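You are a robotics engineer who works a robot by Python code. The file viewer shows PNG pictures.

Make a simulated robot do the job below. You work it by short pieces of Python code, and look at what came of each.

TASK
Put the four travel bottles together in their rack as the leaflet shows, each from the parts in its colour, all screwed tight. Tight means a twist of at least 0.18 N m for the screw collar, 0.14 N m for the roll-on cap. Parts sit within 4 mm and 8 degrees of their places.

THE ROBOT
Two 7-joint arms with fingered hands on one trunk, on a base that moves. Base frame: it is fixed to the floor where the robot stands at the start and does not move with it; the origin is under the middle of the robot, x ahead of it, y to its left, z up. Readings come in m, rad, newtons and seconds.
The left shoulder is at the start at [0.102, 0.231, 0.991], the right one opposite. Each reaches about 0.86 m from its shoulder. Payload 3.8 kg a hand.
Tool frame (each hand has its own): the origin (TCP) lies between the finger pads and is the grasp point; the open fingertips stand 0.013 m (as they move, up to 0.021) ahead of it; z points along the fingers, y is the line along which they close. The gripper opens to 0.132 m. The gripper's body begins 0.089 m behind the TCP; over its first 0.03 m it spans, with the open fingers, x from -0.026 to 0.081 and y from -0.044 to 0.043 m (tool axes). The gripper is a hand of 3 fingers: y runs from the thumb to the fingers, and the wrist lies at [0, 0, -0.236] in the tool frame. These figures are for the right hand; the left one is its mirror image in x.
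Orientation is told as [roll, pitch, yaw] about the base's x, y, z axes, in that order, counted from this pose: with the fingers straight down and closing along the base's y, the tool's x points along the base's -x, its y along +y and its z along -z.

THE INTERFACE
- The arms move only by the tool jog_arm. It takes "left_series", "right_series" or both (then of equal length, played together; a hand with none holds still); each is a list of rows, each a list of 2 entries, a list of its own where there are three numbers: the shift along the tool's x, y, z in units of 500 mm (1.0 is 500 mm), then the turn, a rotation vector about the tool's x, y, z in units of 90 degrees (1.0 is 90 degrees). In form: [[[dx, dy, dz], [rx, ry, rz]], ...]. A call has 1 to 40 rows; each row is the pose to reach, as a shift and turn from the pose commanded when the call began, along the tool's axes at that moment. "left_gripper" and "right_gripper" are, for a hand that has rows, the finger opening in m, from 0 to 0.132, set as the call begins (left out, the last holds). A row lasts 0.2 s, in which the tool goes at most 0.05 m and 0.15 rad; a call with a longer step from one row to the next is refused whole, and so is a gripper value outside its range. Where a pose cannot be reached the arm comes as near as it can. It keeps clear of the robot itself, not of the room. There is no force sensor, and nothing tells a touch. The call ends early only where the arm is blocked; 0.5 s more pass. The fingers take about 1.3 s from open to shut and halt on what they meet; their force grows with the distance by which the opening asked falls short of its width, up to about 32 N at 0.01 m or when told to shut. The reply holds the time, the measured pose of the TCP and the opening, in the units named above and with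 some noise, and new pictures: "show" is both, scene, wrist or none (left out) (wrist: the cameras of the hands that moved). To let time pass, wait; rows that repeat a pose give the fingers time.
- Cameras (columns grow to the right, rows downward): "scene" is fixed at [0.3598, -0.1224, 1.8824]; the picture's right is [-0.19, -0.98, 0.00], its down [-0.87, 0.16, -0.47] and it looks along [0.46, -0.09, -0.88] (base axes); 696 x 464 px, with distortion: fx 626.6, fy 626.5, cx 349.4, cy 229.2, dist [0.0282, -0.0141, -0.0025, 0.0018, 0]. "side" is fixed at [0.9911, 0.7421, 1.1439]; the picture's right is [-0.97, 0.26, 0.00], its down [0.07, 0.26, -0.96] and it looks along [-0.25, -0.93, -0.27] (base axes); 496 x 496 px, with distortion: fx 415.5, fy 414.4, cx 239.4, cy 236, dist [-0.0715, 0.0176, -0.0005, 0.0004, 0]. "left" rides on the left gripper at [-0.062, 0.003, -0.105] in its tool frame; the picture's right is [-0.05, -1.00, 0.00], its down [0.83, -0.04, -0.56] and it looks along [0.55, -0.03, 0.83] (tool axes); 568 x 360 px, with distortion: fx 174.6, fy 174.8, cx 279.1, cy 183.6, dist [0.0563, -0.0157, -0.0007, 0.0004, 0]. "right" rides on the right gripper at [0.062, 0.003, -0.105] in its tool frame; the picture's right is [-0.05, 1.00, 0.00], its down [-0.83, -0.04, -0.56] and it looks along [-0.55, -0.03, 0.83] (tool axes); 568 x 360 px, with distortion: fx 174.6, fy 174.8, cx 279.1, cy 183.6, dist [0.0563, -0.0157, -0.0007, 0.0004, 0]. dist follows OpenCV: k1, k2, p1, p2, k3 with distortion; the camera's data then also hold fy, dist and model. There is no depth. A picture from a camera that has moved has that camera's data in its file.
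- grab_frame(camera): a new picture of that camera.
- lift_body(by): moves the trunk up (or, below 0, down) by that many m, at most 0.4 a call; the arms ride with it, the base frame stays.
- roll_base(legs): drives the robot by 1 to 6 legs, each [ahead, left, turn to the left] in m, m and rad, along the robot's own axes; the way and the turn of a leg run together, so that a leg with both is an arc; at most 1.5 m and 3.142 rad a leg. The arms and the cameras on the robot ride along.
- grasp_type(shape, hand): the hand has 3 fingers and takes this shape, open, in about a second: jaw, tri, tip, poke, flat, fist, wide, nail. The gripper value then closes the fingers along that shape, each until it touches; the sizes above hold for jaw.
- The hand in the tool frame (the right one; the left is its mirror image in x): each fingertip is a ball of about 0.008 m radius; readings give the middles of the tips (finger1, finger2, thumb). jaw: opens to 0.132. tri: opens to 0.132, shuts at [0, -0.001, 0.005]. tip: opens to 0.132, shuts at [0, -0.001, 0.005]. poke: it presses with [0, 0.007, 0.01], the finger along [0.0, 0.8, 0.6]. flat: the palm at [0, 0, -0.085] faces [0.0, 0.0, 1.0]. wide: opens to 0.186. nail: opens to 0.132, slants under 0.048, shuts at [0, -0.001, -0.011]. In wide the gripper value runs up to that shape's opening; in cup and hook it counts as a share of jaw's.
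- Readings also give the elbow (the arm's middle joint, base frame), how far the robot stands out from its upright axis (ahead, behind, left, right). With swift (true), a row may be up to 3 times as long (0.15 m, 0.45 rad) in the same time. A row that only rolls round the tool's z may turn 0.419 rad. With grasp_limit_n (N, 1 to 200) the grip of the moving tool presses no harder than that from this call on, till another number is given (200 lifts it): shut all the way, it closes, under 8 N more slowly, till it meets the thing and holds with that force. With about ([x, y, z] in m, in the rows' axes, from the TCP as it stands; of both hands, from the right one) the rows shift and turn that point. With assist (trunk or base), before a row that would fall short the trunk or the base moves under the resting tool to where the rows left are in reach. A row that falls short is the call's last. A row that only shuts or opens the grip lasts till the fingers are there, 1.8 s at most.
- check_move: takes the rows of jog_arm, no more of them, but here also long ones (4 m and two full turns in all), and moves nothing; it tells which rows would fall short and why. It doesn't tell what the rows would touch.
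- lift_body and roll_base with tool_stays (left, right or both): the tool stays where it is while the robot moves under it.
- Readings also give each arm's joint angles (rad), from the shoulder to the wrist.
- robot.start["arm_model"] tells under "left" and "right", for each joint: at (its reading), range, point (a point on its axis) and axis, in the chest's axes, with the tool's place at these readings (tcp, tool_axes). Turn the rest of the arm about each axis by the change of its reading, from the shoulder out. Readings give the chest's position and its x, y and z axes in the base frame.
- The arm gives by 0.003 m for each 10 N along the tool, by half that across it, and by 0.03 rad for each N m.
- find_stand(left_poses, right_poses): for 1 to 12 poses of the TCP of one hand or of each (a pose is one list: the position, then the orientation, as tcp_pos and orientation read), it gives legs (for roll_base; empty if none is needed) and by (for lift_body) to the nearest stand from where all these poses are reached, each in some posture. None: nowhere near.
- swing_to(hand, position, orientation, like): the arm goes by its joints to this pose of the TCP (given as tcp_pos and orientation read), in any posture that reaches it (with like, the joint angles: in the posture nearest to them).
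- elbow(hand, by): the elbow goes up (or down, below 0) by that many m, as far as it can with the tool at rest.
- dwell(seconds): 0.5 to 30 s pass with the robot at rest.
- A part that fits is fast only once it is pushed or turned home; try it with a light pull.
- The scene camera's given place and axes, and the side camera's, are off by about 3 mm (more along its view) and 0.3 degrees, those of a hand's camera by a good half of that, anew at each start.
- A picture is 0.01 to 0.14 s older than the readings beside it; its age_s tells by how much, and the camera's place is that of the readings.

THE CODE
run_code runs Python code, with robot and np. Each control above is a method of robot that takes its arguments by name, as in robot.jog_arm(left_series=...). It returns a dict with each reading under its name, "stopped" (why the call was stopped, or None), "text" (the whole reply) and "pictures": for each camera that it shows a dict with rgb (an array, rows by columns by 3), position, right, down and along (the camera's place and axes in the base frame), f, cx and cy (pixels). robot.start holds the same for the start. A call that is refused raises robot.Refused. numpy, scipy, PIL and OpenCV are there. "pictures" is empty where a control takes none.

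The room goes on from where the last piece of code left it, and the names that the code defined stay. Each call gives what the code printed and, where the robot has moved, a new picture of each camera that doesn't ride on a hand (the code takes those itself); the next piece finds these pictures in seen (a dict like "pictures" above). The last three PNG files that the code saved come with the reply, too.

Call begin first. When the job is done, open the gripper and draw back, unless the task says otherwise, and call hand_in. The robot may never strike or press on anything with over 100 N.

Request:
begin()

```text
The code runs in /workdir/runs/start0.
time: 0.0
left_tcp_pos: [0.4343, 0.063, 1.1185]
left_orientation: [0.0, 0.0, 0.0]
left_opening: 0.1321
left_shape: jaw
left_fingertips: [[-0.0126, 0.0735, 0.0049], [0.0119, 0.074, 0.0043], [0.0, -0.0749, 0.0044]]
left_joint angles: [2.899, 0.909, -1.389, 1.354, -0.876, 2.011, -0.332]
left_elbow: [0.3242, 0.3024, 1.2112]
right_tcp_pos: [0.3529, -0.2605, 1.0227]
right_orientation: [-0.001, -0.003, -0.001]
right_opening: 0.1319
right_shape: jaw
right_fingertips: [[0.0117, 0.0742, 0.0053], [-0.0116, 0.0747, 0.0053], [-0.0001, -0.0754, 0.0037]]
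right_joint angles: [2.634, 1.634, -1.166, 2.065, 2.309, -2.011, -0.363]
right_elbow: [0.2407, -0.4958, 1.1154]
trunk travel left (down, up): [-0.269, 0.213]
robot x, y, heading: [0.0008, 0.0001, 0.0]
stands out: [0.522, 0.295, 0.372, 0.564]
chest position: [0.0601, 0.0008, 0.9729]
chest axes: [[0.8262, 0.0, -0.5634], [0.0, 1.0, 0.0], [0.5634, 0.0, 0.8262]]
at 0 s; pictures: scene, side
```

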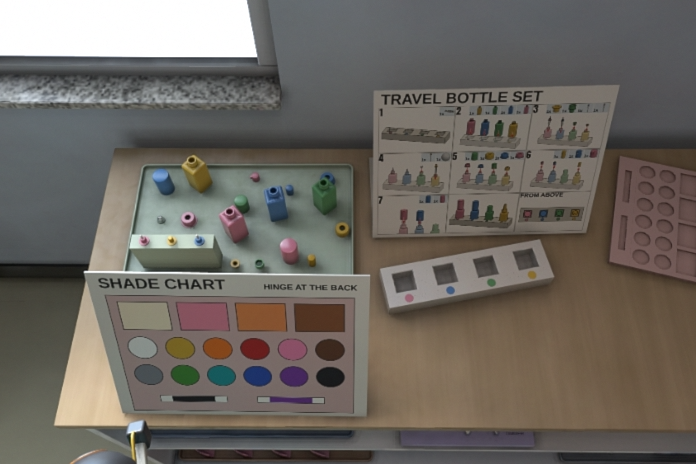

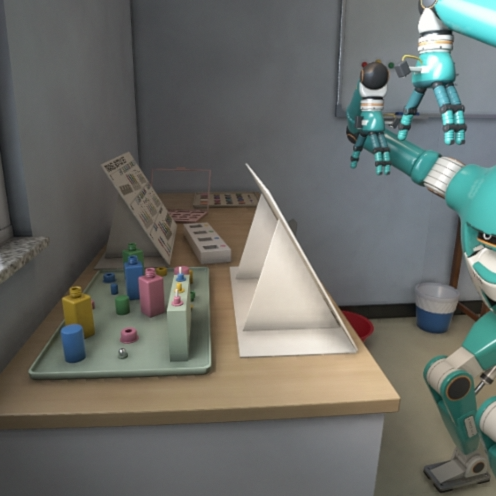

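```python
import cv2, json
from PIL import Image
print(robot.start.keys())
for k,v in robot.start['pictures'].items():
    print(k,{a:(b if a!='rgb' else b.shape) for a,b in v.items()})
print(robot.start['arm_model'])
s=robot.start['pictures']['scene']['rgb']
def save(name,img,box=None,z=1):
    if box is not None:
        img=img[box[1]:box[3],box[0]:box[2]]
    if z!=1: img=cv2.resize(img,None,fx=z,fy=z,interpolation=cv2.INTER_CUBIC)
    Image.fromarray(img).save(name)
save('a.png',s,(365,75,630,245),5)
save('b.png',s,(115,145,365,285),5)
save('c.png',robot.start['pictures']['side']['rgb'],(15,140,260,390),4)
```

```text
dict_keys(['stopped', 'text', 'time', 'left_tcp_pos', 'left_orientation', 'left_opening', 'left_shape', 'left_fingertips', 'left_joint angles', 'left_elbow', 'right_tcp_pos', 'right_orientation', 'right_opening', 'right_shape', 'right_fingertips', 'right_joint angles', 'right_elbow', 'trunk travel left (down, up)', 'robot x, y, heading', 'stands out', 'chest position', 'chest axes', 'pictures', 'arm_model'])
scene {'position': array([ 0.3598, -0.1224,  1.8824]), 'right': array([-0.1858, -0.9826,  0.    ]), 'down': array([-0.8692,  0.1643, -0.4664]), 'along': array([ 0.4583, -0.0866, -0.8846]), 'f': 626.6, 'cx': 349.4, 'cy': 229.2, 'fy': 626.5, 'dist': array([ 0.0282, -0.0141, -0.0025,  0.0018,  0.    ]), 'model': 'radial', 'age_s': 0.045, 'rgb': (464, 696, 3)}
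right {'position': array([ 0.2914, -0.2575,  1.1273]), 'right': array([ 5.120e-02,  9.987e-01, -4.000e-04]), 'down': array([ 0.8295, -0.0422,  0.5569]), 'along': array([ 0.5562, -0.0289, -0.8306]), 'f': 174.6, 'cx': 279.1, 'cy': 183.6, 'fy': 174.8, 'dist': array([ 0.0563, -0.0157, -0.0007,  0.0004,  0.    ]), 'model': 'radial', 'age_s': 0.041, 'rgb': (360, 568, 3)}
left {'position': array([0.4969, 0.0661, 1.2232]), 'right': array([ 5.300e-02, -9.986e-01, -7.000e-04]), 'down': array([-0.8313, -0.0445,  0.5541]), 'along': array([-0.5533, -0.0288, -0.8325]), 'f': 174.6, 'cx': 279.1, 'cy': 183.6, 'fy': 174.8, 'dist': array([ 0.0563, -0.0157, -0.0007,  0.0004,  0.    ]), 'model': 'radial', 'age_s': 0.024, 'rgb': (360, 568, 3)}
side {'position': array([0.9911, 0.7421, 1.1439]), 'right': array([-0.9651,  0.262 ,  0.    ]), 'down': array([ 0.0706,  0.26  , -0.963 ]), 'along': array([-0.2523, -0.9294, -0.2694]), 'f': 415.5, 'cx': 239.4, 'cy': 236.0, 'fy': 414.4, 'dist': array([-0.0715,  0.0176, -0.0005,  0.0004,  0.    ]), 'model': 'radial', 'age_s': 0.024, 'rgb': (496, 496, 3)}
{'left': {'at': [2.89899, 0.90932, -1.38981, 1.35385, -0.8765, 2.00992, -0.33144], 'range': [[-1.15192, 2.96706], [-0.40143, 2.56563], [-2.56563, 2.56563], [0.03491, 2.51327], [-2.86234, 2.86234], [-2.00713, 2.00713], [-3.00197, 3.00197]], 'point': [[0.02, 0.1739, 0.0], [0.0249, 0.231, 0.0384], [0.044, 0.2612, 0.1283], [0.0872, 0.3035, 0.3477], [0.0935, 0.237, 0.4218], [0.0943, 0.0638, 0.5265], [0.1253, 0.0638, 0.4811]], 'axis': [[0.0, -0.9553, -0.2955], [-0.9707, -0.071, 0.2295], [-0.197, -0.3115, -0.9296], [0.9796, -0.1008, -0.1738], [-0.0037, 0.8557, -0.5174], [0.7812, 0.3255, 0.5327], [-0.5635, 0.0003, 0.8261]], 'slides': [False, False, False, False, False, False, False], 'tcp': [0.2275, 0.0638, 0.3312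], 'tool_axes': [[-0.8261, -0.0001, -0.5635], [0.0001, 1.0, -0.0003], [0.5635, -0.0003, -0.8261]]}, 'right': {'at': [2.63423, 1.63363, -1.16571, 2.0656, 2.30837, -2.0101, -0.36285], 'range': [[-1.15192, 2.96706], [-0.40143, 2.56563], [-2.56563, 2.56563], [0.03491, 2.51327], [-2.86234, 2.86234], [-2.00713, 2.00713], [-3.00197, 3.00197]], 'point': [[0.02, -0.1739, 0.0], [0.0299, -0.2316, 0.0365], [0.041, -0.3156, 0.0833], [0.0694, -0.4969, 0.2179], [0.076, -0.4319, 0.2933], [0.081, -0.2606, 0.4009], [0.1121, -0.2606, 0.3556]], 'axis': [[0.0, -0.9553, 0.2955], [0.874, -0.1436, -0.4642], [0.1141, -0.868, 0.4834], [-0.9894, -0.0554, 0.1342], [0.0248, 0.8465, 0.5318], [0.7713, -0.3546, 0.5285], [0.5651, -0.0005, -0.825]], 'slides': [False, False, False, False, False, False, False], 'tcp': [0.2145, -0.2607, 0.206], 'tool_axes': [[-0.825, -0.0004, -0.5651], [0.0, 1.0, -0.0007], [0.5651, -0.0005, -0.825]]}}
at 0 s; pictures: a.png, b.png, c.png
```

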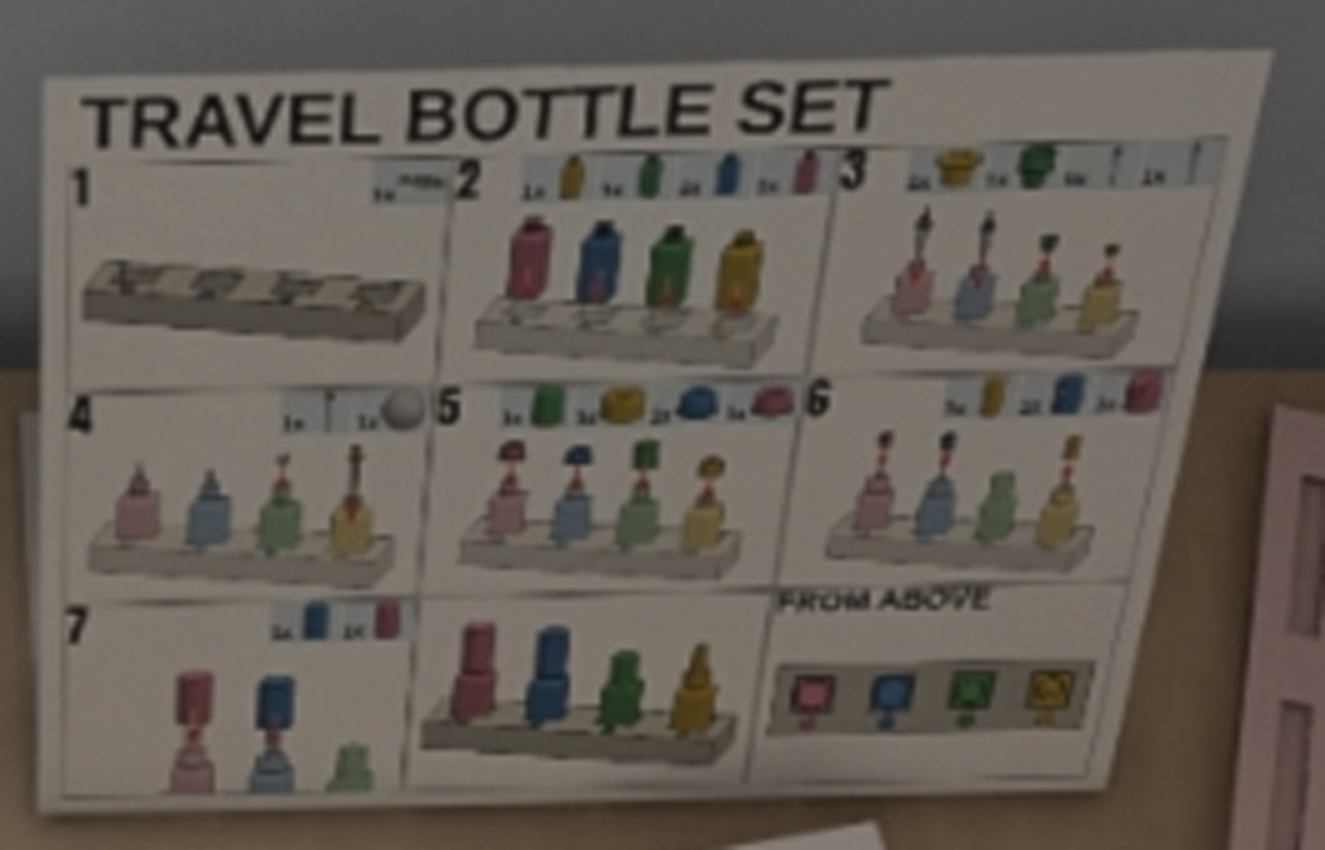

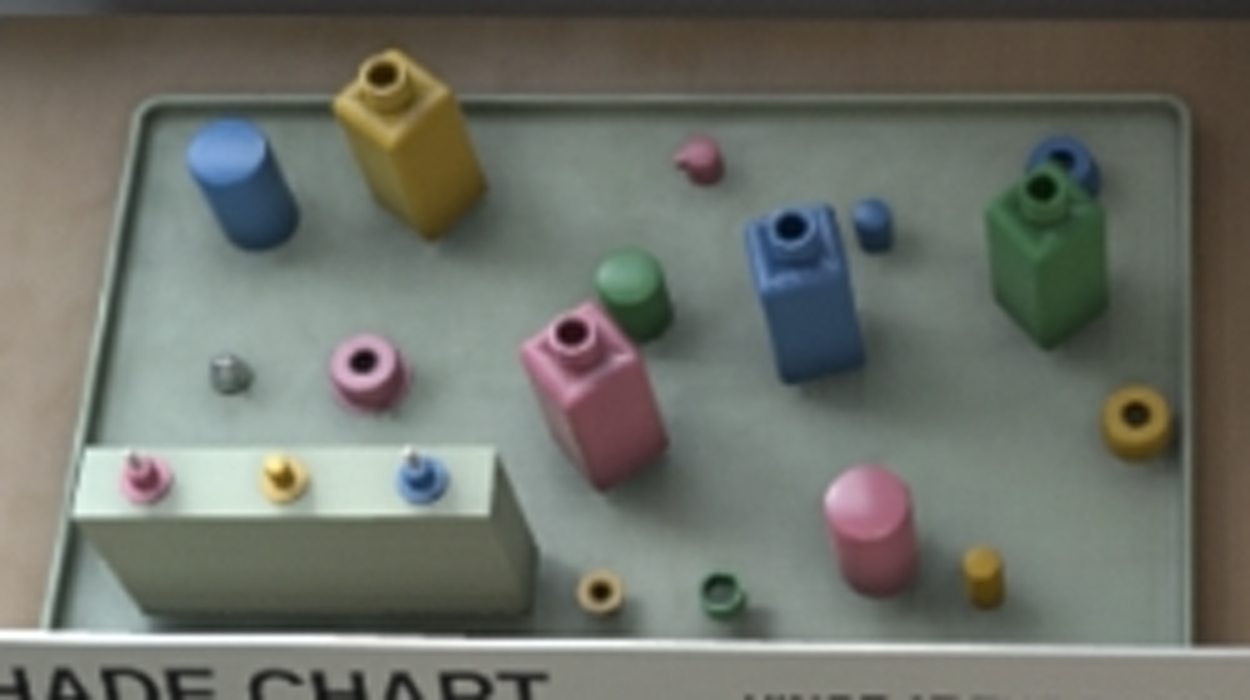

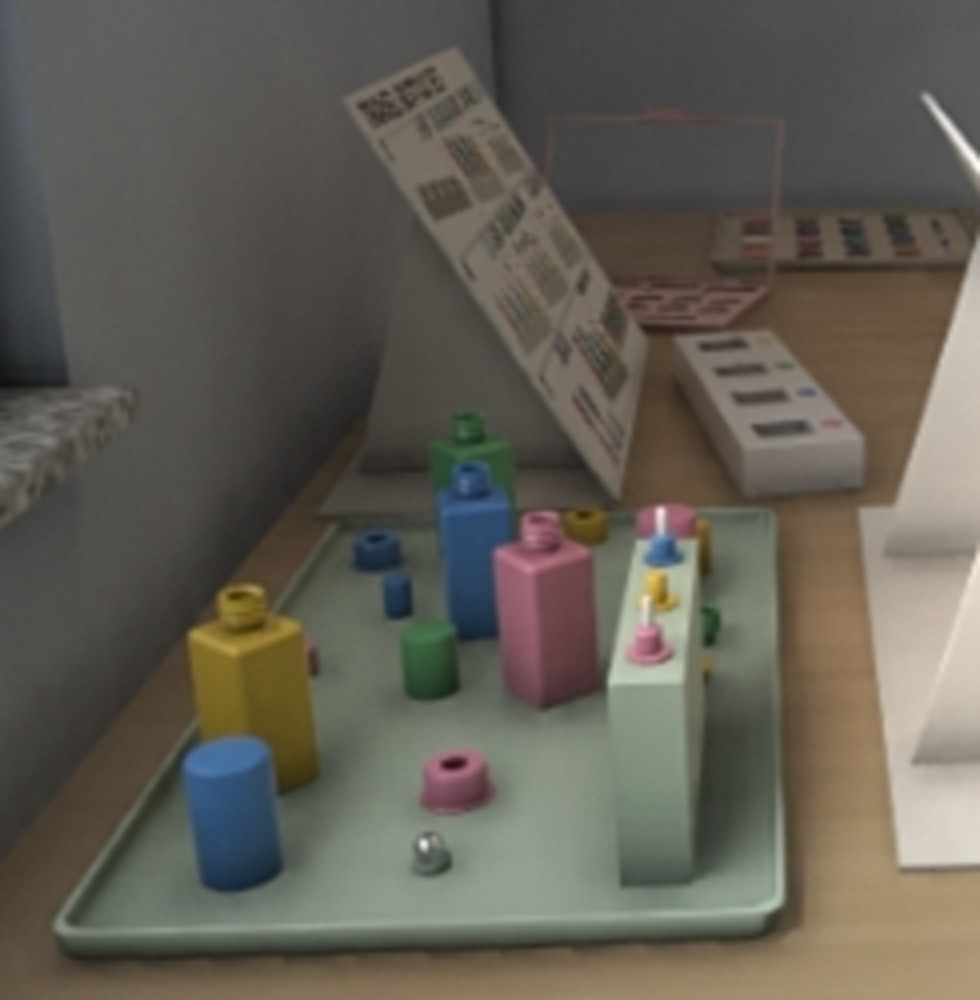

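```python
from scipy.spatial.transform import Rotation as Rot
np.set_printoptions(precision=4,suppress=True,linewidth=160)
def K_(p): return np.array([[p['f'],0,p['cx']],[0,p.get('fy',p['f']),p['cy']],[0,0,1.]])
def Rc(p):
    M=np.array([p['right'],p['down'],p['along']],float)
    u,s,vt=np.linalg.svd(M); return u@vt
def ray(p,uv):
    n=cv2.undistortPoints(np.array([[uv]],float),K_(p),np.array(p['dist'],float))[0,0]
    d=Rc(p).T@np.array([n[0],n[1],1]); return np.array(p['position'],float),d/np.linalg.norm(d)
def proj(p,X):
    X=np.atleast_2d(np.array(X,float))
    c=(X-np.array(p['position']))@Rc(p).T
    uv,_=cv2.projectPoints(c.reshape(-1,1,3),np.zeros(3),np.zeros(3),K_(p),np.array(p['dist'],float))
    return uv.reshape(-1,2)
def onz(p,uv,z):
    o,d=ray(p,uv); return o+d*(z-o[2])/d[2]
def tri(*obs):
    A=np.zeros((3,3));b=np.zeros(3);R=[]
    for p,uv in obs:
        o,d=ray(p,uv);M=np.eye(3)-np.outer(d,d);A+=M;b+=M@o;R.append((o,M))
    X=np.linalg.solve(A,b)
    return X,np.array([np.linalg.norm(M@(X-o)) for o,M in R])
S0=robot.start['pictures']['scene'];D0=robot.start['pictures']['side']
def sb(u,v): return (115+(u+.5)/5-.5,145+(v+.5)/5-.5)
def sc(u,v): return (15+(u+.5)/4-.5,140+(v+.5)/4-.5)
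pts={'ybot':((383,74),(243,597)),'pbot':((571,332),(541,519)),'bbot':((791,227),(471,469)),'gbot':((1043,187),(468,416)),
'ball':((230,374),(430,852)),'pcol':((364,361),(455,763)),'bcap':((228,152),(228,757)),'gcap':((629,277),(429,632)),
'ppump':((132,458),(646,598)),'bpump':((411,455),(661,508)),'ypip':((279,465),(655,577)),'ycol':((1136,414),(585,513)),'bcol':((1062,160),(377,538)),'bhead':((873,212),(397,577)),
'pcap':((866,500),(667,515)),'trayFL':((143,102),(60,932)),'trayFR':((1187,100),(335,515)),'blk':((75,515),(693,682)),'blk2':((87,448),(610,682))}
for k,(a,b) in pts.items():
    print(k,*tri((S0,sb(*a)),(D0,sc(*b))))
print('shade top', tri((S0,(85,272)),(D0,(246,163))), tri((S0,(369,275)),(D0,(246,163))))
print('leaflet',tri((S0,(374,91)),(D0,sc(345,97))),tri((S0,(620,85)),(D0,sc(455,47))),tri((S0,(373,238)),(D0,sc(620,497))))
print('rack',tri((S0,(378,268)),(D0,sc(742,455))),tri((S0,(541,240)),(D0,sc(675,337))))
save('a.png',s,(365,225,570,325),6)
save('b.png',robot.start['pictures']['left']['rgb'],None,2)
save('c.png',robot.start['pictures']['right']['rgb'],None,2)
```

```text
ybot [1.0897 0.051  0.8719] [0.0001 0.0001]
pbot [ 0.9615 -0.0093  0.8734] [0.0002 0.0002]
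bbot [ 0.9918 -0.0951  0.873 ] [0.0003 0.0003]
gbot [ 0.9914 -0.1912  0.8737] [0.0004 0.0004]
ball [1.0187 0.1351 0.7885] [0.001 0.001]
pcol [1.008  0.0807 0.7985] [0.0002 0.0002]
bcap [1.0923 0.1206 0.833 ] [0.0003 0.0003]
gcap [ 1.0176 -0.0275  0.8138] [0.0002 0.0002]
ppump [0.9288 0.1462 0.8927] [0.0015 0.0015]
bpump [0.9107 0.0489 0.894 ] [0.0012 0.0012]
ypip [0.9209 0.0978 0.8821] [0.0002 0.0002]
ycol [ 0.9271 -0.2145  0.8008] [0.0003 0.0003]
bcol [ 1.0486 -0.206   0.7997] [0. 0.]
bhead [ 1.0351 -0.1266  0.8051] [0.0002 0.0002]
pcap [ 0.8913 -0.1059  0.835 ] [0.0005 0.0005]
trayFL [1.1521 0.1636 0.7914] [0.0001 0.0001]
trayFR [ 1.0736 -0.2627  0.795 ] [0.0023 0.0023]
blk [0.9185 0.1737 0.8702] [0.0018 0.0018]
blk2 [0.9471 0.1683 0.8703] [0.0001 0.0001]
shade top (array([0.8039, 0.1714, 1.0766]), array([0.0232, 0.0232])) (array([ 0.7141, -0.2184,  1.0456]), array([0., 0.]))
leaflet (array([ 1.0489, -0.2951,  1.0453]), array([0.0014, 0.0014])) (array([ 0.981 , -0.7082,  1.0453]), array([0.0009, 0.0009])) (array([ 0.8999, -0.2716,  0.7887]), array([0.0011, 0.0011]))
rack (array([ 0.8228, -0.2642,  0.8135]), array([0.0003, 0.0003])) (array([ 0.8221, -0.5802,  0.8157]), array([0.0004, 0.0004]))
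at 0 s; pictures: a.png, b.png, c.png
```

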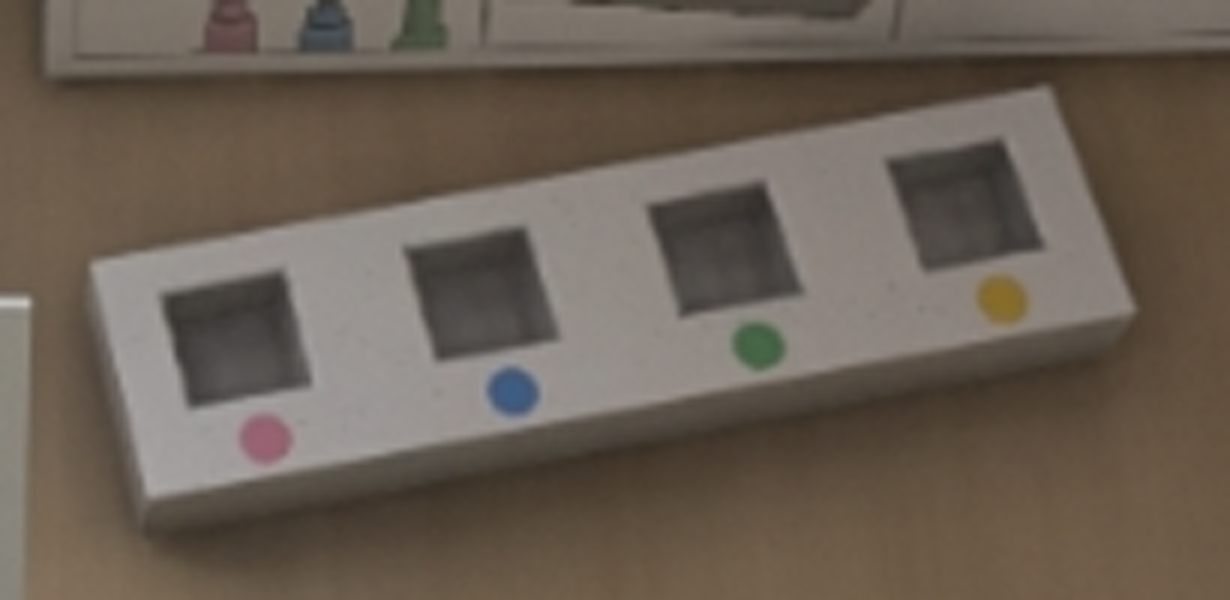

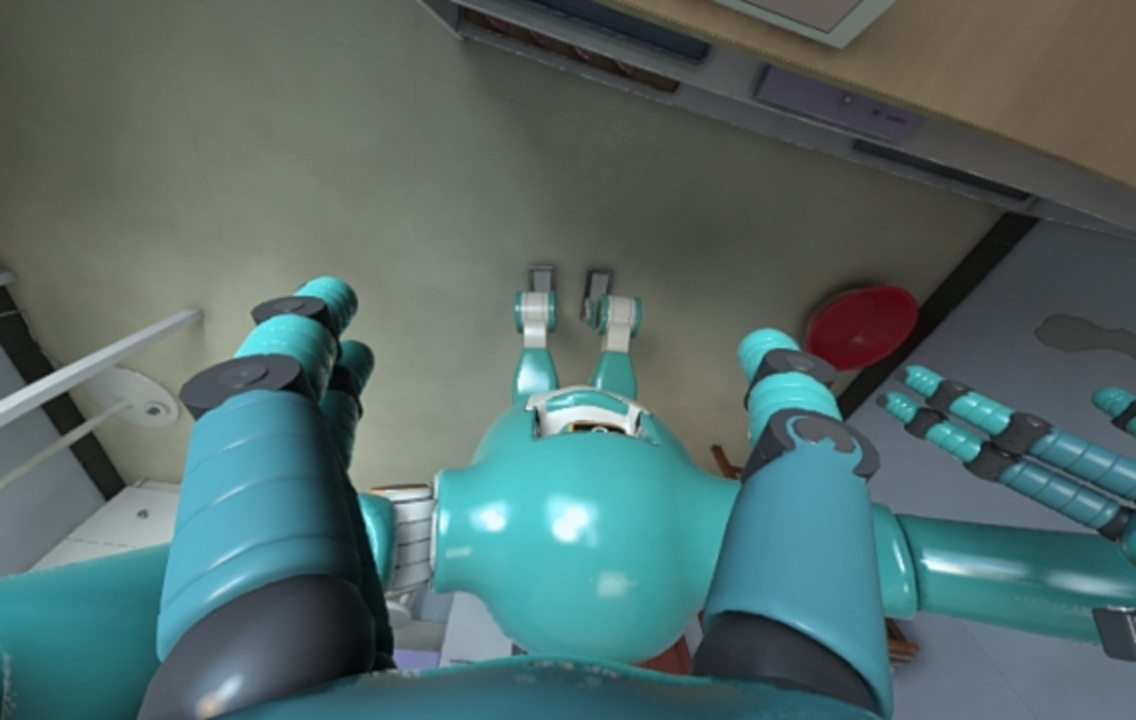

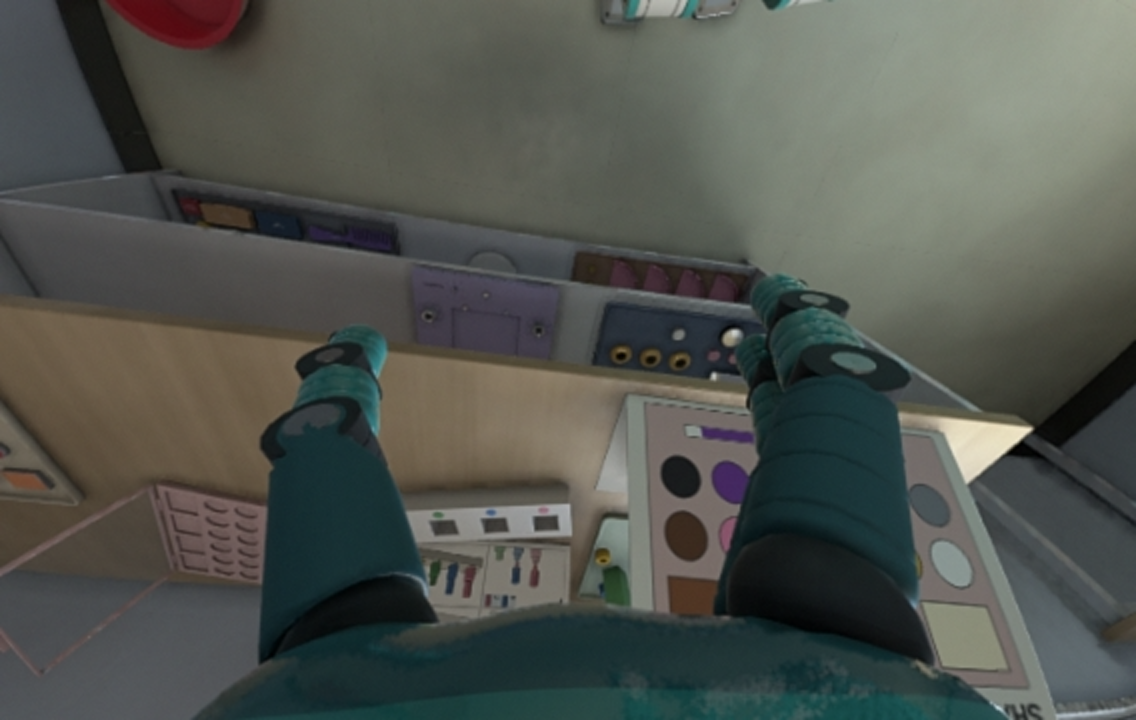

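```python
import time, os
print(os.cpu_count())
U=np.array([0.9826,-0.1858,0]);V=np.array([0.1858,0.9826,0]);Z=np.array([0,0,1.])
def uv_(X): return np.array([X@U,X@V,X[2]])
print('table FL',tri((S0,(55,426)),(D0,(400,399))))
for n,p,z in [('tblFL',(55,426),.78),('tblF',(690,433),.78),('tblBL',(115,148),.78),('tblB',(690,152),.78),('shTL',(85,272),1.0456),('shTR',(369,275),1.0456),('shBL',(124,413),.785),('shBR',(367,416),.785),('leafBR',(587,233),.788),('leafBL',(373,238),.788)]:
    X=onz(S0,p,z);print(n,X,uv_(X))
print('sill',tri((S0,(280,79)),(D0,(47,238))), tri((S0,(280,95)),(D0,(47,243))))
for k,(a,b) in pts.items():
    print(k,uv_(tri((S0,sb(*a)),(D0,sc(*b)))[0]))
def sr(u,v): return (365+(u+.5)/6-.5,225+(v+.5)/6-.5)
holes={'p':[(161,294),(286,270),(313,386),(188,409)],'b':[(402,247),(526,226),(559,339),(436,361)],'g':[(646,204),(766,180),(803,294),(680,317)],'y':[(885,159),(1005,138),(1045,249),(924,271)]}
for k,c in holes.items():
    P=np.array([onz(S0,sr(*q),0.8145) for q in c]);print(k,P.mean(0),np.linalg.norm(P-np.roll(P,1,0),axis=1))
print([onz(S0,sr(*q),0.8145) for q in [(90,262),(1050,85),(1137,308),(147,498)]])
yaw=np.arctan2(U[1],U[0]);print(yaw)
print(robot.find_stand(left_poses=[[1.09,0.05,0.85,0,0,yaw],[1.09,0.12,0.82,0,0,yaw],[0.79,-0.3,0.9,0,0,0]]))
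print(robot.find_stand(left_poses=[[1.09,0.05,0.85,0,0,yaw],[1.09,0.12,0.82,0,0,yaw],[0.79,-0.3,0.9,0,0,0],[0.79,-0.54,0.9,0,0,0]])['text'])
```

```text
2
table FL (array([0.6519, 0.3354, 0.7745]), array([0.0013, 0.0013]))
tblFL [0.6515 0.3323 0.78  ] [0.5784 0.4475 0.78  ]
tblF [ 0.4422 -0.7208  0.78  ] [ 0.5684 -0.6261  0.78  ]
tblBL [1.2149 0.2237 0.78  ] [1.1522 0.4455 0.78  ]
tblB [ 0.9773 -0.9677  0.78  ] [ 1.1401 -0.7693  0.78  ]
shTL [0.7952 0.1866 1.0456] [0.7467 0.3311 1.0456]
shTR [ 0.714  -0.2183  1.0456] [ 0.7422 -0.0819  1.0456]
shBL [0.6501 0.2155 0.785 ] [0.5988 0.3325 0.785 ]
shBR [ 0.5678 -0.1921  0.785 ] [ 0.5936 -0.0833  0.785 ]
leafBR [ 0.8317 -0.6847  0.788 ] [ 0.9444 -0.5183  0.788 ]
leafBL [ 0.899  -0.2714  0.788 ] [ 0.9338 -0.0996  0.788 ]
sill (array([ 1.1775, -0.1427,  0.928 ]), array([0.0222, 0.0222])) (array([ 1.1692, -0.1381,  0.9104]), array([0.0102, 0.0102]))
ybot [1.0613 0.2526 0.8719]
pbot [0.9465 0.1695 0.8734]
bbot [0.9922 0.0909 0.873 ]
gbot [ 1.0097 -0.0037  0.8737]
ball [0.9758 0.322  0.7885]
pcol [0.9754 0.2666 0.7985]
bcap [1.0509 0.3214 0.833 ]
gcap [1.005  0.162  0.8138]
ppump [0.8854 0.3162 0.8927]
bpump [0.8857 0.2172 0.894 ]
ypip [0.8867 0.2672 0.8821]
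ycol [ 0.9509 -0.0385  0.8008]
bcol [ 1.0686 -0.0076  0.7997]
bhead [1.0406 0.0679 0.8051]
pcap [0.8955 0.0616 0.835 ]
trayFL [1.1016 0.3748 0.7914]
trayFR [ 1.1037 -0.0587  0.795 ]
blk [0.8703 0.3413 0.8702]
blk2 [0.8994 0.3414 0.8703]
p [ 0.7878 -0.306   0.8145] [0.0389 0.0399 0.0393 0.0392]
b [ 0.789  -0.3835  0.8145] [0.0392 0.0397 0.0389 0.0389]
g [ 0.7897 -0.4613  0.8145] [0.039  0.0392 0.0397 0.0393]
y [ 0.7904 -0.5393  0.8145] [0.0392 0.0392 0.039  0.039 ]
[array([ 0.8217, -0.267 ,  0.8145]), array([ 0.8253, -0.5788,  0.8145]), array([ 0.7467, -0.58  ,  0.8145]), array([ 0.7423, -0.2676,  0.8145])]
-0.1868836696557705
{'stopped': None, 'text': 'legs: [[0.3, 0.075, 0.0], [0.0, 0.0, -1.047]]\nby: 0.0', 'legs': [[0.3, 0.075, 0.0], [0.0, 0.0, -1.047]], 'by': 0.0, 'pictures': {}}
legs: None
by: None
at 0 s; pictures: scene, side
```

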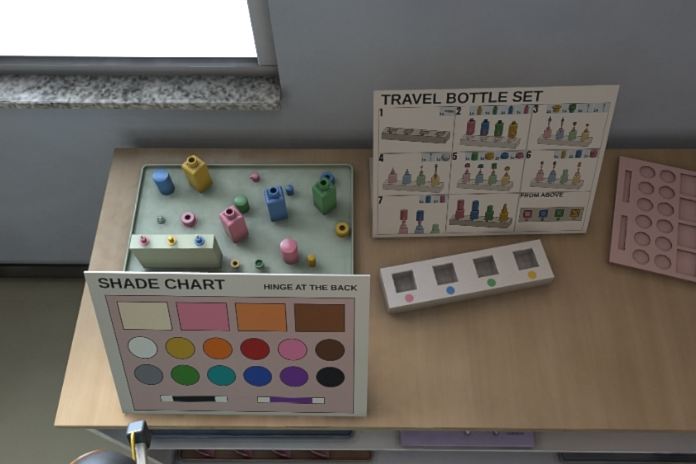

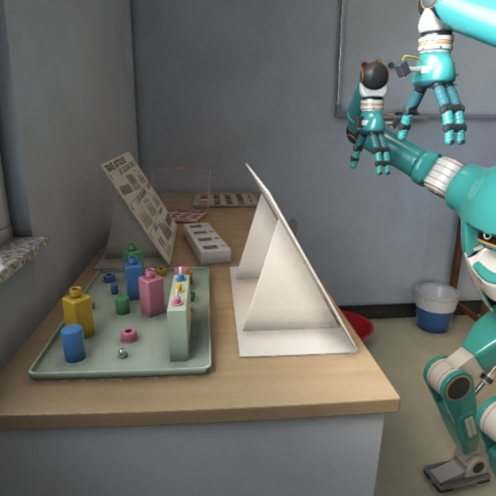

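```python
def brief(r):
    for k in ['stopped','time','left_tcp_pos','left_orientation','left_opening','left_joint angles','left_elbow','right_tcp_pos','right_orientation','right_opening','right_joint angles','right_elbow','trunk travel left (down, up)','robot x, y, heading','stands out','chest position','chest axes']:
        print(' ',k,r.get(k))
LIFT=[]
for i in range(4):
    r=robot.lift_body(by=0.05)
    LIFT.append((r['chest position'],r['chest axes']))
    print(r['stopped'],r['chest position'],r['chest axes'][0],r['stands out'],r['trunk travel left (down, up)'],r['left_tcp_pos'],r['right_tcp_pos'])
print(r['text'])
```

```text
None [0.0513, -0.0004, 1.0188] [0.8539, 0.0, -0.5205] [0.522, 0.285, 0.367, 0.562] [-0.319, 0.163] [0.4343, 0.064, 1.1682] [0.3534, -0.2623, 1.0716]
None [0.0448, -0.0008, 1.0667] [0.8871, 0.0, -0.4615] [0.523, 0.28, 0.362, 0.56] [-0.369, 0.113] [0.4353, 0.0638, 1.218] [0.3545, -0.2603, 1.1218]
None [0.0267, -0.0007, 1.1206] [0.932, 0.0, -0.3626] [0.523, 0.28, 0.357, 0.557] [-0.419, 0.063] [0.4355, 0.0629, 1.2666] [0.3553, -0.2608, 1.172]
None [-0.0039, -0.0002, 1.1727] [0.982, 0.0, -0.1887] [0.525, 0.28, 0.34, 0.549] [-0.469, 0.013] [0.438, 0.0644, 1.3163] [0.3566, -0.2615, 1.2203]
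time: 5.5
left_tcp_pos: [0.438, 0.0644, 1.3163]
left_orientation: [0.002, 0.003, 0.002]
left_opening: 0.1321
left_shape: jaw
left_fingertips: [[-0.0126, 0.0735, 0.0049], [0.0119, 0.074, 0.0043], [0.0, -0.0749, 0.0044]]
left_joint angles: [2.419, 0.747, -1.381, 1.087, -0.972, 2.005, -0.565]
left_elbow: [0.2748, 0.2711, 1.411]
right_tcp_pos: [0.3566, -0.2615, 1.2203]
right_orientation: [0.001, 0.001, 0.001]
right_opening: 0.1319
right_shape: jaw
right_fingertips: [[0.0117, 0.0742, 0.0053], [-0.0116, 0.0747, 0.0053], [-0.0001, -0.0754, 0.0037]]
right_joint angles: [1.955, 1.426, -0.981, 1.88, 2.143, -2.007, -0.496]
right_elbow: [0.2065, -0.4828, 1.3179]
trunk travel left (down, up): [-0.469, 0.013]
robot x, y, heading: [0.0009, 0.0001, 0.0]
stands out: [0.525, 0.28, 0.34, 0.549]
chest position: [-0.0039, -0.0002, 1.1727]
chest axes: [[0.982, 0.0, -0.1887], [0.0, 1.0, 0.0], [0.1887, 0.0, 0.982]]
at 5 s; pictures: scene, side
```

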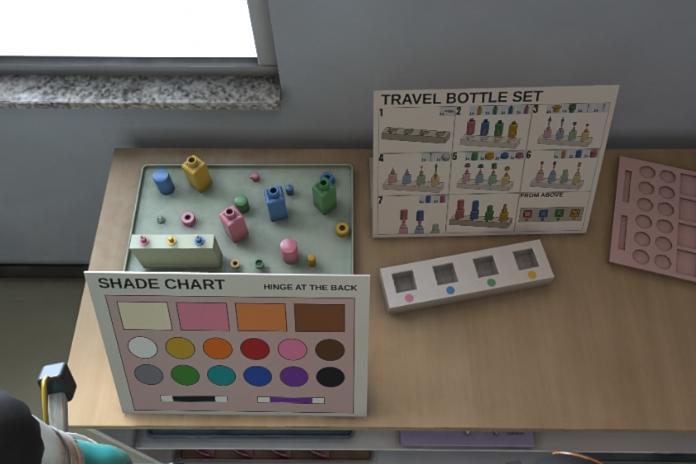

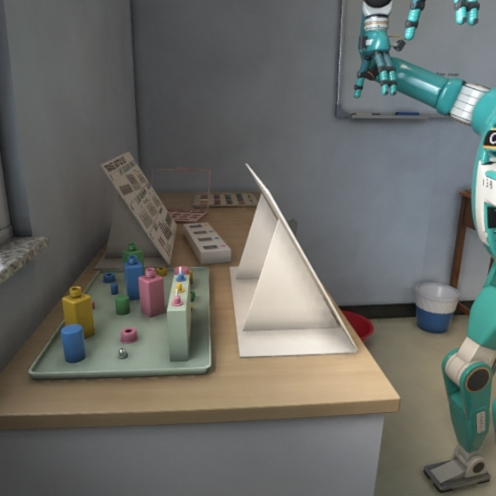

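```python
lib=r'''
import numpy as np, cv2
from scipy.spatial.transform import Rotation as Rot
from scipy.optimize import least_squares
AM=robot.start['arm_model']
R0=np.diag([-1.,1,-1])
def o2R(o): return Rot.from_euler('xyz',o).as_matrix()@R0
def R2o(R): return Rot.from_matrix(R@R0.T).as_euler('xyz')
def rodr(a,t):
    c,s=np.cos(t),np.sin(t);x,y,z=a
    return np.array([[c+x*x*(1-c),x*y*(1-c)-z*s,x*z*(1-c)+y*s],[y*x*(1-c)+z*s,c+y*y*(1-c),y*z*(1-c)-x*s],[z*x*(1-c)-y*s,z*y*(1-c)+x*s,c+z*z*(1-c)]])
AMn={h:dict(at=np.array(m['at']),rng=np.array(m['range']),pt=np.array(m['point']),ax=np.array(m['axis'])/np.linalg.norm(m['axis'],axis=1)[:,None],tcp=np.array(m['tcp']),R=np.array(m['tool_axes']).T) for h,m in AM.items()}
def fk(h,q,ch):
    m=AMn[h];R=ch[1].copy();t=ch[0].copy();P=[];A=[]
    for i in range(7):
        P.append(R@m['pt'][i]+t);A.append(R@m['ax'][i])
        Ri=rodr(m['ax'][i],q[i]-m['at'][i])
        t=t+R@(m['pt'][i]-Ri@m['pt'][i]);R=R@Ri
    return R@m['tcp']+t,R@m['R'],np.array(P),np.array(A)
def chest(r): return np.array(r['chest position'],float),np.array(r['chest axes'],float).T
'''
exec(lib)
for rr in (robot.start,r):
  for h in ('left','right'):
    p,R,P,A=fk(h,rr[h+'_joint angles'],chest(rr))
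    print(h,p,rr[h+'_tcp_pos'],R2o(R),P[3],rr[h+'_elbow'],P[1],P[5])
print(AMn['left']['R'], chest(robot.start))
for n,p_,z in [('foot',(424,470),0.02),('cabfloor',(376,495),0.3)]:
    print(n,onz(D0,p_,z))
L0=robot.start['pictures']['left'];Rr0=robot.start['pictures']['right']
print('toe',onz(L0,(270,133),0.02),onz(L0,(299,136),0.02))
print('knee',onz(L0,(267,146),0.40))
print('cab base',uv_(onz(L0,(231,20),0.0)),uv_(onz(Rr0,(85,86),0.0)),uv_(onz(Rr0,(378,131),0.0)))
```

```text
left [0.4343 0.0646 1.1185] [0.4343, 0.063, 1.1185] [ 0.0003  0.0004 -0.0016] [0.328  0.3042 1.2111] [0.3242, 0.3024, 1.2112] [0.1023 0.2318 0.9906] [0.4344 0.0644 1.3549]
right [ 0.3533 -0.2602  1.0222] [0.3529, -0.2605, 1.0227] [-0.0007 -0.0008 -0.0001] [ 0.2401 -0.4962  1.1138] [0.2407, -0.4958, 1.1154] [ 0.1054 -0.2308  0.9862] [ 0.3531 -0.26    1.2585]
left [0.438  0.0635 1.3158] [0.438, 0.0644, 1.3163] [0.0017 0.0016 0.0024] [0.2762 0.2719 1.4125] [0.2748, 0.2711, 1.411] [0.0354 0.2321 1.1999] [0.4384 0.063  1.5522]
right [ 0.3556 -0.2606  1.221 ] [0.3566, -0.2615, 1.2203] [0.0009 0.0007 0.0019] [ 0.2091 -0.4805  1.3169] [0.2065, -0.4828, 1.3179] [ 0.0393 -0.2348  1.1917] [ 0.3558 -0.2609  1.4572]
[[-0.8261  0.0001  0.5635]
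 [-0.0001  1.     -0.0003]
 [-0.5635 -0.0003 -0.8261]] (array([0.0601, 0.0008, 0.9729]), array([[ 0.8262,  0.    ,  0.5634],
       [ 0.    ,  1.    ,  0.    ],
       [-0.5634,  0.    ,  0.8262]]))
foot [ 0.1075 -0.1442  0.02  ]
cabfloor [0.4855 0.1066 0.3   ]
toe [0.1128 0.1096 0.02  ] [ 0.1024 -0.093   0.02  ]
knee [0.1691 0.1092 0.4   ]
cab base [0.5924 0.4379 0.    ] [ 0.5922 -1.2363  0.    ] [0.5998 0.4714 0.    ]
at 5 s; pictures: none, as the robot has not moved
```

```python
g=robot.grab_frame(camera='left');print(g.keys());print(g['text'])
t=time.time()
G=[robot.grab_frame(camera='left') for i in range(10)]
print(time.time()-t)
print(np.array([x['pictures']['left']['position'] for x in G]).std(0),np.array([x['pictures']['left']['along'] for x in G]).std(0))
c=robot.check_move(left_series=[[[0,0,0.1],[0,0,0]]]);print(c)
for sh in ['tri','tip','nail','jaw']:
    r=robot.grasp_type(shape=sh,hand='left');print(sh,r['left_opening'],r['left_fingertips'])
    for op in (0.05,0.03,0.012,0.0):
        r=robot.jog_arm(left_series=[[[0,0,0],[0,0,0]]],left_gripper=op);print('  ',op,r['left_opening'],r['left_fingertips'],r['time'])
r=robot.jog_arm(left_series=[[[0,0,0],[0,0,0]]],left_gripper=0.132)
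```

```text
dict_keys(['stopped', 'text', 'taken', 'pictures'])
taken
6.890146017074585
[0. 0. 0.] [0. 0. 0.]
{'stopped': None, 'text': 'every row is in reach\nleft fingertips at the last pose, as now bent (base frame): [[0.447, 0.138, 1.263], [0.423, 0.138, 1.263], [0.435, -0.011, 1.264]]', 'every row is in reach': '', 'left fingertips at the last pose, as now bent (base frame)': [[0.447, 0.138, 1.263], [0.423, 0.138, 1.263], [0.435, -0.011, 1.264]], 'pictures': {}}
tri 0.1321 [[-0.0126, 0.0735, 0.0049], [0.0119, 0.074, 0.0043], [0.0, -0.0749, 0.0044]]
   0.05 0.0503 [[-0.0121, 0.0326, 0.0045], [0.0127, 0.0333, 0.0052], [-0.0001, -0.0342, 0.0037]] 8.7
   0.03 0.029 [[-0.0119, 0.0216, 0.0052], [0.0118, 0.0221, 0.0051], [0.0, -0.0224, 0.0028]] 10.0
   0.012 0.0114 [[-0.0119, 0.0127, 0.0044], [0.0119, 0.0126, 0.0047], [-0.0001, -0.0147, 0.0042]] 11.5
   0.0 0.0003 [[-0.012, 0.0012, 0.003], [0.012, 0.0009, 0.0032], [-0.0004, -0.0003, 0.0007]] 12.6
tip 0.1238 [[-0.0116, 0.07, 0.0058], [0.0122, 0.0657, 0.0077], [0.0002, -0.0711, 0.0061]]
   0.05 0.0502 [[-0.0118, 0.0327, 0.005], [0.0116, 0.0321, 0.0051], [-0.0003, -0.0345, 0.0035]] 15.7
   0.03 0.03 [[-0.0114, 0.0232, 0.006], [0.0122, 0.0233, 0.0048], [-0.0001, -0.0233, 0.0034]] 17.0
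   0.012 0.0099 [[-0.0126, 0.0135, 0.0062], [0.012, 0.013, 0.0046], [-0.0001, -0.0137, 0.0042]] 18.5
   0.0 0.0001 [[-0.0119, 0.0038, 0.0042], [0.0126, 0.0037, 0.0042], [0.0, -0.0032, 0.0034]] 19.4
nail 0.1317 [[-0.0122, 0.0693, 0.0069], [0.0122, 0.0646, 0.0096], [-0.0003, -0.0676, 0.007]]
   0.05 0.0504 [[-0.012, 0.0336, -0.0103], [0.0118, 0.0334, -0.0088], [-0.0007, -0.0339, -0.0092]] 22.5
   0.03 0.0291 [[-0.0122, 0.0235, -0.0113], [0.0119, 0.0231, -0.0112], [0.0, -0.0226, -0.0127]] 24.0
   0.012 0.0121 [[-0.0119, 0.0141, -0.0111], [0.0123, 0.013, -0.0114], [0.0, -0.0149, -0.0114]] 25.4
   0.0 0.0001 [[-0.0119, 0.0028, -0.0123], [0.012, 0.0031, -0.0115], [-0.0005, -0.0047, -0.0138]] 26.5
jaw 0.1299 [[-0.0115, 0.0681, 0.0074], [0.0118, 0.0668, 0.0076], [0.0, -0.0687, 0.0057]]
   0.05 0.0494 [[-0.0125, 0.0313, 0.0054], [0.0128, 0.033, 0.0051], [0.0002, -0.0344, 0.0043]] 29.6
   0.03 0.0294 [[-0.0122, 0.0212, 0.005], [0.0122, 0.0216, 0.0048], [-0.0008, -0.0237, 0.0035]] 30.9
   0.012 0.0112 [[-0.012, 0.014, 0.005], [0.012, 0.0139, 0.0054], [0.0004, -0.0148, 0.0035]] 32.4
   0.0 0.0 [[-0.0115, 0.0012, 0.0033], [0.0122, 0.0011, 0.003], [0.0003, -0.0001, 0.0012]] 33.5
at 35 s; pictures: scene, side
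```

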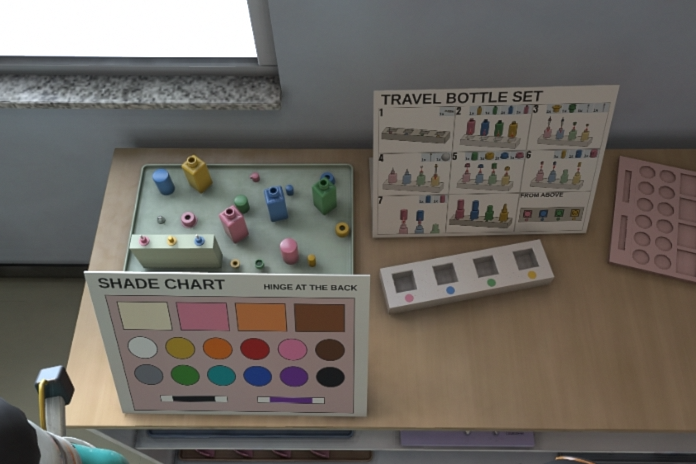

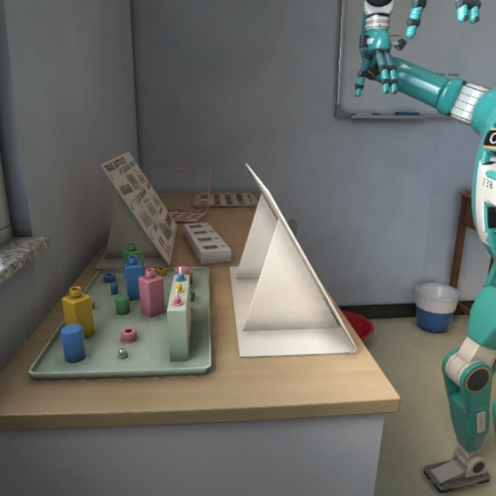

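```python
lib2=r'''
CMD={}; LAST={}; LOG=[]
def Rz(a): return Rot.from_rotvec([0,0,a]).as_matrix()
def down(yaw): return Rz(yaw)@R0
def meas(h,r=None):
    r=r or LAST['r']; return np.array(r[h+'_tcp_pos'],float),o2R(r[h+'_orientation'])
def upd(r):
    LAST['r']=r
    if r['stopped']: print('STOPPED:',r['stopped'])
    return r
def sync(*hs):
    for h in hs or ('left','right'): CMD[h]=meas(h)
def rows_for(h,poses):
    p0,R_=CMD[h]
    return [[(R_.T@(p-p0)/0.5).tolist(),(Rot.from_matrix(R_.T@R).as_rotvec()/(np.pi/2)).tolist()] for p,R in poses]
def interp(a,b,step=0.03,rstep=0.12,nmin=1):
    rv=Rot.from_matrix(a[1].T@b[1]).as_rotvec()
    n=max(nmin,int(np.ceil(max(np.linalg.norm(b[0]-a[0])/step,np.linalg.norm(rv)/rstep)-1e-9)))
    return [(a[0]+(b[0]-a[0])*i/n,a[1]@Rot.from_rotvec(rv*i/n).as_matrix()) for i in range(1,n+1)]
def play(h,poses,grip=None,lim=None):
    for i in range(0,len(poses),40):
        ps=poses[i:i+40];kw={h+'_series':rows_for(h,ps)}
        if grip is not None and i==0: kw[h+'_gripper']=float(grip)
        if lim is not None and i==0: kw['grasp_limit_n']=lim
        r=upd(robot.jog_arm(**kw))
        if r['stopped']:
            print(r['text'][:400]);sync(h);raise RuntimeError('stopped')
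        CMD[h]=ps[-1]
        LOG.append((h,CMD[h],meas(h),r[h+'_joint angles'],r[h+'_opening']))
    return r
def go(h,p=None,R=None,step=0.03,rstep=0.12,grip=None,lim=None,hold=0):
    p=CMD[h][0] if p is None else np.array(p,float); R=CMD[h][1] if R is None else R
    ps=interp(CMD[h],(p,R),step,rstep);ps+= [ps[-1]]*hold
    return play(h,ps,grip,lim)
def mv(h,d,**k): return go(h,CMD[h][0]+np.array(d,float),**k)
def grip(h,w,lim=None,hold=0):
    r=play(h,[CMD[h]]*(1+hold),w,lim);return r[h+'_opening']
def err(h):
    p,R=meas(h);return (p-CMD[h][0])*1000,Rot.from_matrix(R@CMD[h][1].T).as_rotvec()*1000
def st(h='left'):
    r=LAST['r'];e=err(h)
    print(h,'cmd',CMD[h][0],'ori',R2o(CMD[h][1]).round(3),'err mm',e[0].round(1),'mrad',e[1].round(0),'open',r[h+'_opening'],'q',r[h+'_joint angles'],'elb',r[h+'_elbow'])
def cam(c,n=1):
    ps=[robot.grab_frame(camera=c)['pictures'][c] for i in range(n)]
    p=dict(ps[-1]);p['f32']=np.mean([x['rgb'].astype(np.float32) for x in ps],0);p['rgb']=p['f32'].round().astype(np.uint8)
    if c in('left','right') and c in CMD: p['cmd']=CMD[c];p['tcp']=meas(c)
    p['name']=c
    return p
def ik(h,p,R,ch,q0,w=1e-3):
    m=AMn[h];q0=np.clip(np.array(q0,float),m['rng'][:,0]+1e-3,m['rng'][:,1]-1e-3)
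    def f(q):
        a,b,P,A=fk(h,q,ch);return np.r_[a-p,0.2*Rot.from_matrix(b@R.T).as_rotvec(),w*(q-q0)]
    s=least_squares(f,q0,bounds=(m['rng'][:,0],m['rng'][:,1]));return s.x,np.linalg.norm(s.fun[:6])
def base_to(u,v,hd,**kw):
    x,y,th=LAST['r']['robot x, y, heading'];d=(u*U+v*V)[:2]-np.array([x,y])
    l=Rz(-th)[:2,:2]@d;legs=[]
    if np.linalg.norm(l)>0.002: legs.append([float(l[0]),float(l[1]),0.0])
    if hd is not None and abs(hd-th)>0.004: legs.append([0.,0.,float(hd-th)])
    r=upd(robot.roll_base(legs=legs,**kw));sync()
    x,y,th=r['robot x, y, heading'];print('base uv',uv_(np.array([x,y,0]))[:2],th)
    return r
'''
exec(lib2)
upd(r);upd(robot.lift_body(by=-0.05));sync()
base_to(0.0,0.0,-0.972)
base_to(0.27,-0.08,None)
brief(LAST['r'])
```

```text
base uv [ 0.0004 -0.0012] -0.972
base uv [ 0.2698 -0.0825] -0.966
  stopped None
  time 41.4
  left_tcp_pos [0.5463, -0.4498, 1.2676]
  left_orientation [-0.002, -0.002, -0.969]
  left_opening 0.1319
  left_joint angles [2.618, 0.838, -1.361, 1.23, -0.932, 2.011, -0.443]
  left_elbow [0.6574, -0.2108, 1.3593]
  right_tcp_pos [0.2316, -0.5655, 1.1725]
  right_orientation [-0.005, 0.0, -0.971]
  right_opening 0.1319
  right_joint angles [2.203, 1.529, -1.009, 1.972, 2.224, -2.014, -0.428]
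  right_elbow [-0.028, -0.5867, 1.2645]
  trunk travel left (down, up) [-0.419, 0.062]
  robot x, y, heading [0.2498, -0.1312, -0.966]
  stands out [0.521, 0.28, 0.358, 0.557]
  chest position [0.2627, -0.148, 1.1223]
  chest axes [[0.5278, -0.7705, -0.3575], [0.825, 0.5651, 0.0002], [0.2019, -0.295, 0.9339]]
at 41 s; pictures: scene, side
```

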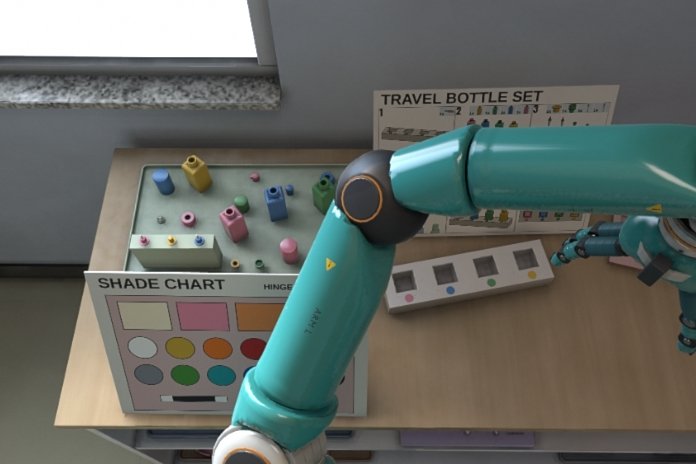

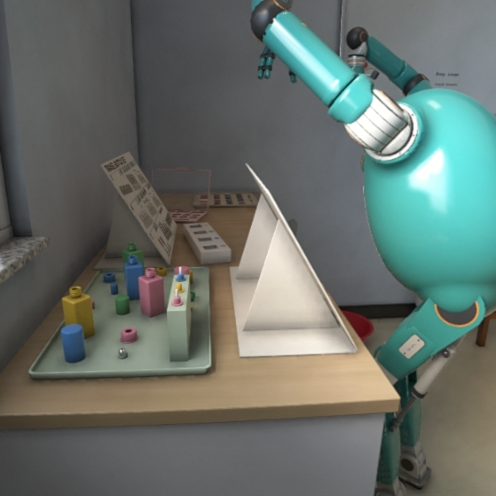

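```python
lib3=r'''
def seg_d(P,a,b):
    t=np.clip(((P-a)@(b-a))/((b-a)@(b-a)),0,1);return np.linalg.norm(P-a-t[:,None]*(b-a),axis=1)
def prism_d(X,tri_,v0,v1):
    P=np.c_[X@U,X[:,2]];v=X@V;T=np.array(tri_)
    d=np.min([seg_d(P,T[i],T[(i+1)%len(T)]) for i in range(len(T))],0)
    cr=np.array([(T[(i+1)%len(T)]-T[i])[0]*(P-T[i])[:,1]-(T[(i+1)%len(T)]-T[i])[1]*(P-T[i])[:,0] for i in range(len(T))])
    ins=(cr>0).all(0)|(cr<0).all(0);d[ins]=0
    return np.hypot(d,np.maximum(0,np.maximum(v0-v,v-v1)))
OBS={'chart':([(0.59,0.78),(0.748,1.05),(0.80,0.78)],-0.085,0.335),'leaf':([(0.935,0.78),(1.09,1.048),(1.14,0.78)],-0.52,-0.098),
 'sill':([(1.14,0.88),(1.14,0.93),(1.3,0.93),(1.3,0.88)],0.04,1.2),'wall':([(1.17,0),(1.17,2),(1.4,2),(1.4,0)],-2,2)}
def body_pts(h,q,ch,op=0.06):
    p,R,P,A=fk(h,q,ch);L=[];sg=1 if h=='right' else -1
    for a,b,r_,n in ((P[1],P[3],0.05,'upper'),(P[3],P[5],0.048,'fore'),(P[5],p-0.11*R[:,2],0.045,'hand')):
        for t in np.linspace(0,1,12): L.append((a+(b-a)*t,r_,n))
    L.append((p+R@[sg*0.066,0,-0.108],0.022,'cam'))
    for s in (1,-1):
        L.append((p+R@[0,s*(op/2+0.008),0.003],0.02,'tip'));L.append((p+R@[0,s*max(op/2+0.01,0.045),-0.045],0.028,'fing'))
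    return L
def clear(h,q,ch,op=0.06):
    L=body_pts(h,q,ch,op);X=np.array([l[0] for l in L]);rr=np.array([l[1] for l in L]);best=(9,)
    for n,o in OBS.items():
        d=prism_d(X,*o)-rr;i=d.argmin()
        if d[i]<best[0]: best=(round(float(d[i]),3),n,L[i][2])
    return best
def now_clear(h):
    r=LAST['r'];return clear(h,r[h+'_joint angles'],chest(r),r[h+'_opening'])
def predict(h,way,op=0.06,verbose=True):
    r=LAST['r'];q=np.array(r[h+'_joint angles']);ch=chest(r);a=CMD[h];out=[]
    for b in way:
        worst=(9,);emax=0
        for p,R in interp(a,b,0.04,0.25):
            q,e=ik(h,p,R,ch,q,3e-3);c=clear(h,q,ch,op);emax=max(emax,e)
            if c[0]<worst[0]: worst=c
        a=b;out.append((worst,emax,q))
        if verbose: print(b[0],worst,'ikerr %.4f'%emax,q.round(2),fk(h,q,ch)[2][3].round(3))
    return out
def chk(h,way):
    c=robot.check_move(**{h+'_series':rows_for(h,way)});return c['text']
'''
exec(lib3)
for p_ in [(363,160),(375,235),(392,272)]:
    o,d=ray(D0,p_);t=(-0.06-o@V)/(d@V);print(uv_(o+t*d))
base_to(0.32,-0.08,None)
way=[(np.array([0.75,-0.42,1.12]),down(0))]
predict('left',way);print(chk('left',way))
go('left',*way[0]);st();print(now_clear('left'),LAST['r']['chest position'])
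p=cam('left',2);save('a.png',p['rgb'],None,2)
```

```text
[ 0.4629 -0.06    1.0537]
[ 0.4165 -0.06    0.8658]
[ 0.3608 -0.06    0.7643]
STOPPED: stopped in leg 1: the robot was blocked (the scanner: something stands in the base's way); the commanded pose is now the measured one
base uv [ 0.3066 -0.0766] -0.969
[ 0.75 -0.42  1.12] (0.142, 'chart', 'upper') ikerr 0.0000 [ 2.4   1.24 -1.61  1.57 -1.08  1.72  0.23] [ 0.791 -0.13   1.298]
every row is in reach
left fingertips at the last pose, as now bent (base frame): [[0.762, -0.346, 1.115], [0.738, -0.346, 1.115], [0.75, -0.495, 1.115]]
left cmd [ 0.75 -0.42  1.12] ori [0. 0. 0.] err mm [-0.8  0.   0.3] mrad [-2.  2. -1.] open 0.1319 q [2.375, 1.246, -1.578, 1.573, -1.086, 1.724, 0.234] elb [0.7913, -0.1273, 1.2944]
(0.123, 'chart', 'tip') [0.2981, -0.1541, 1.124]
at 47 s; pictures: scene, side, a.png
```

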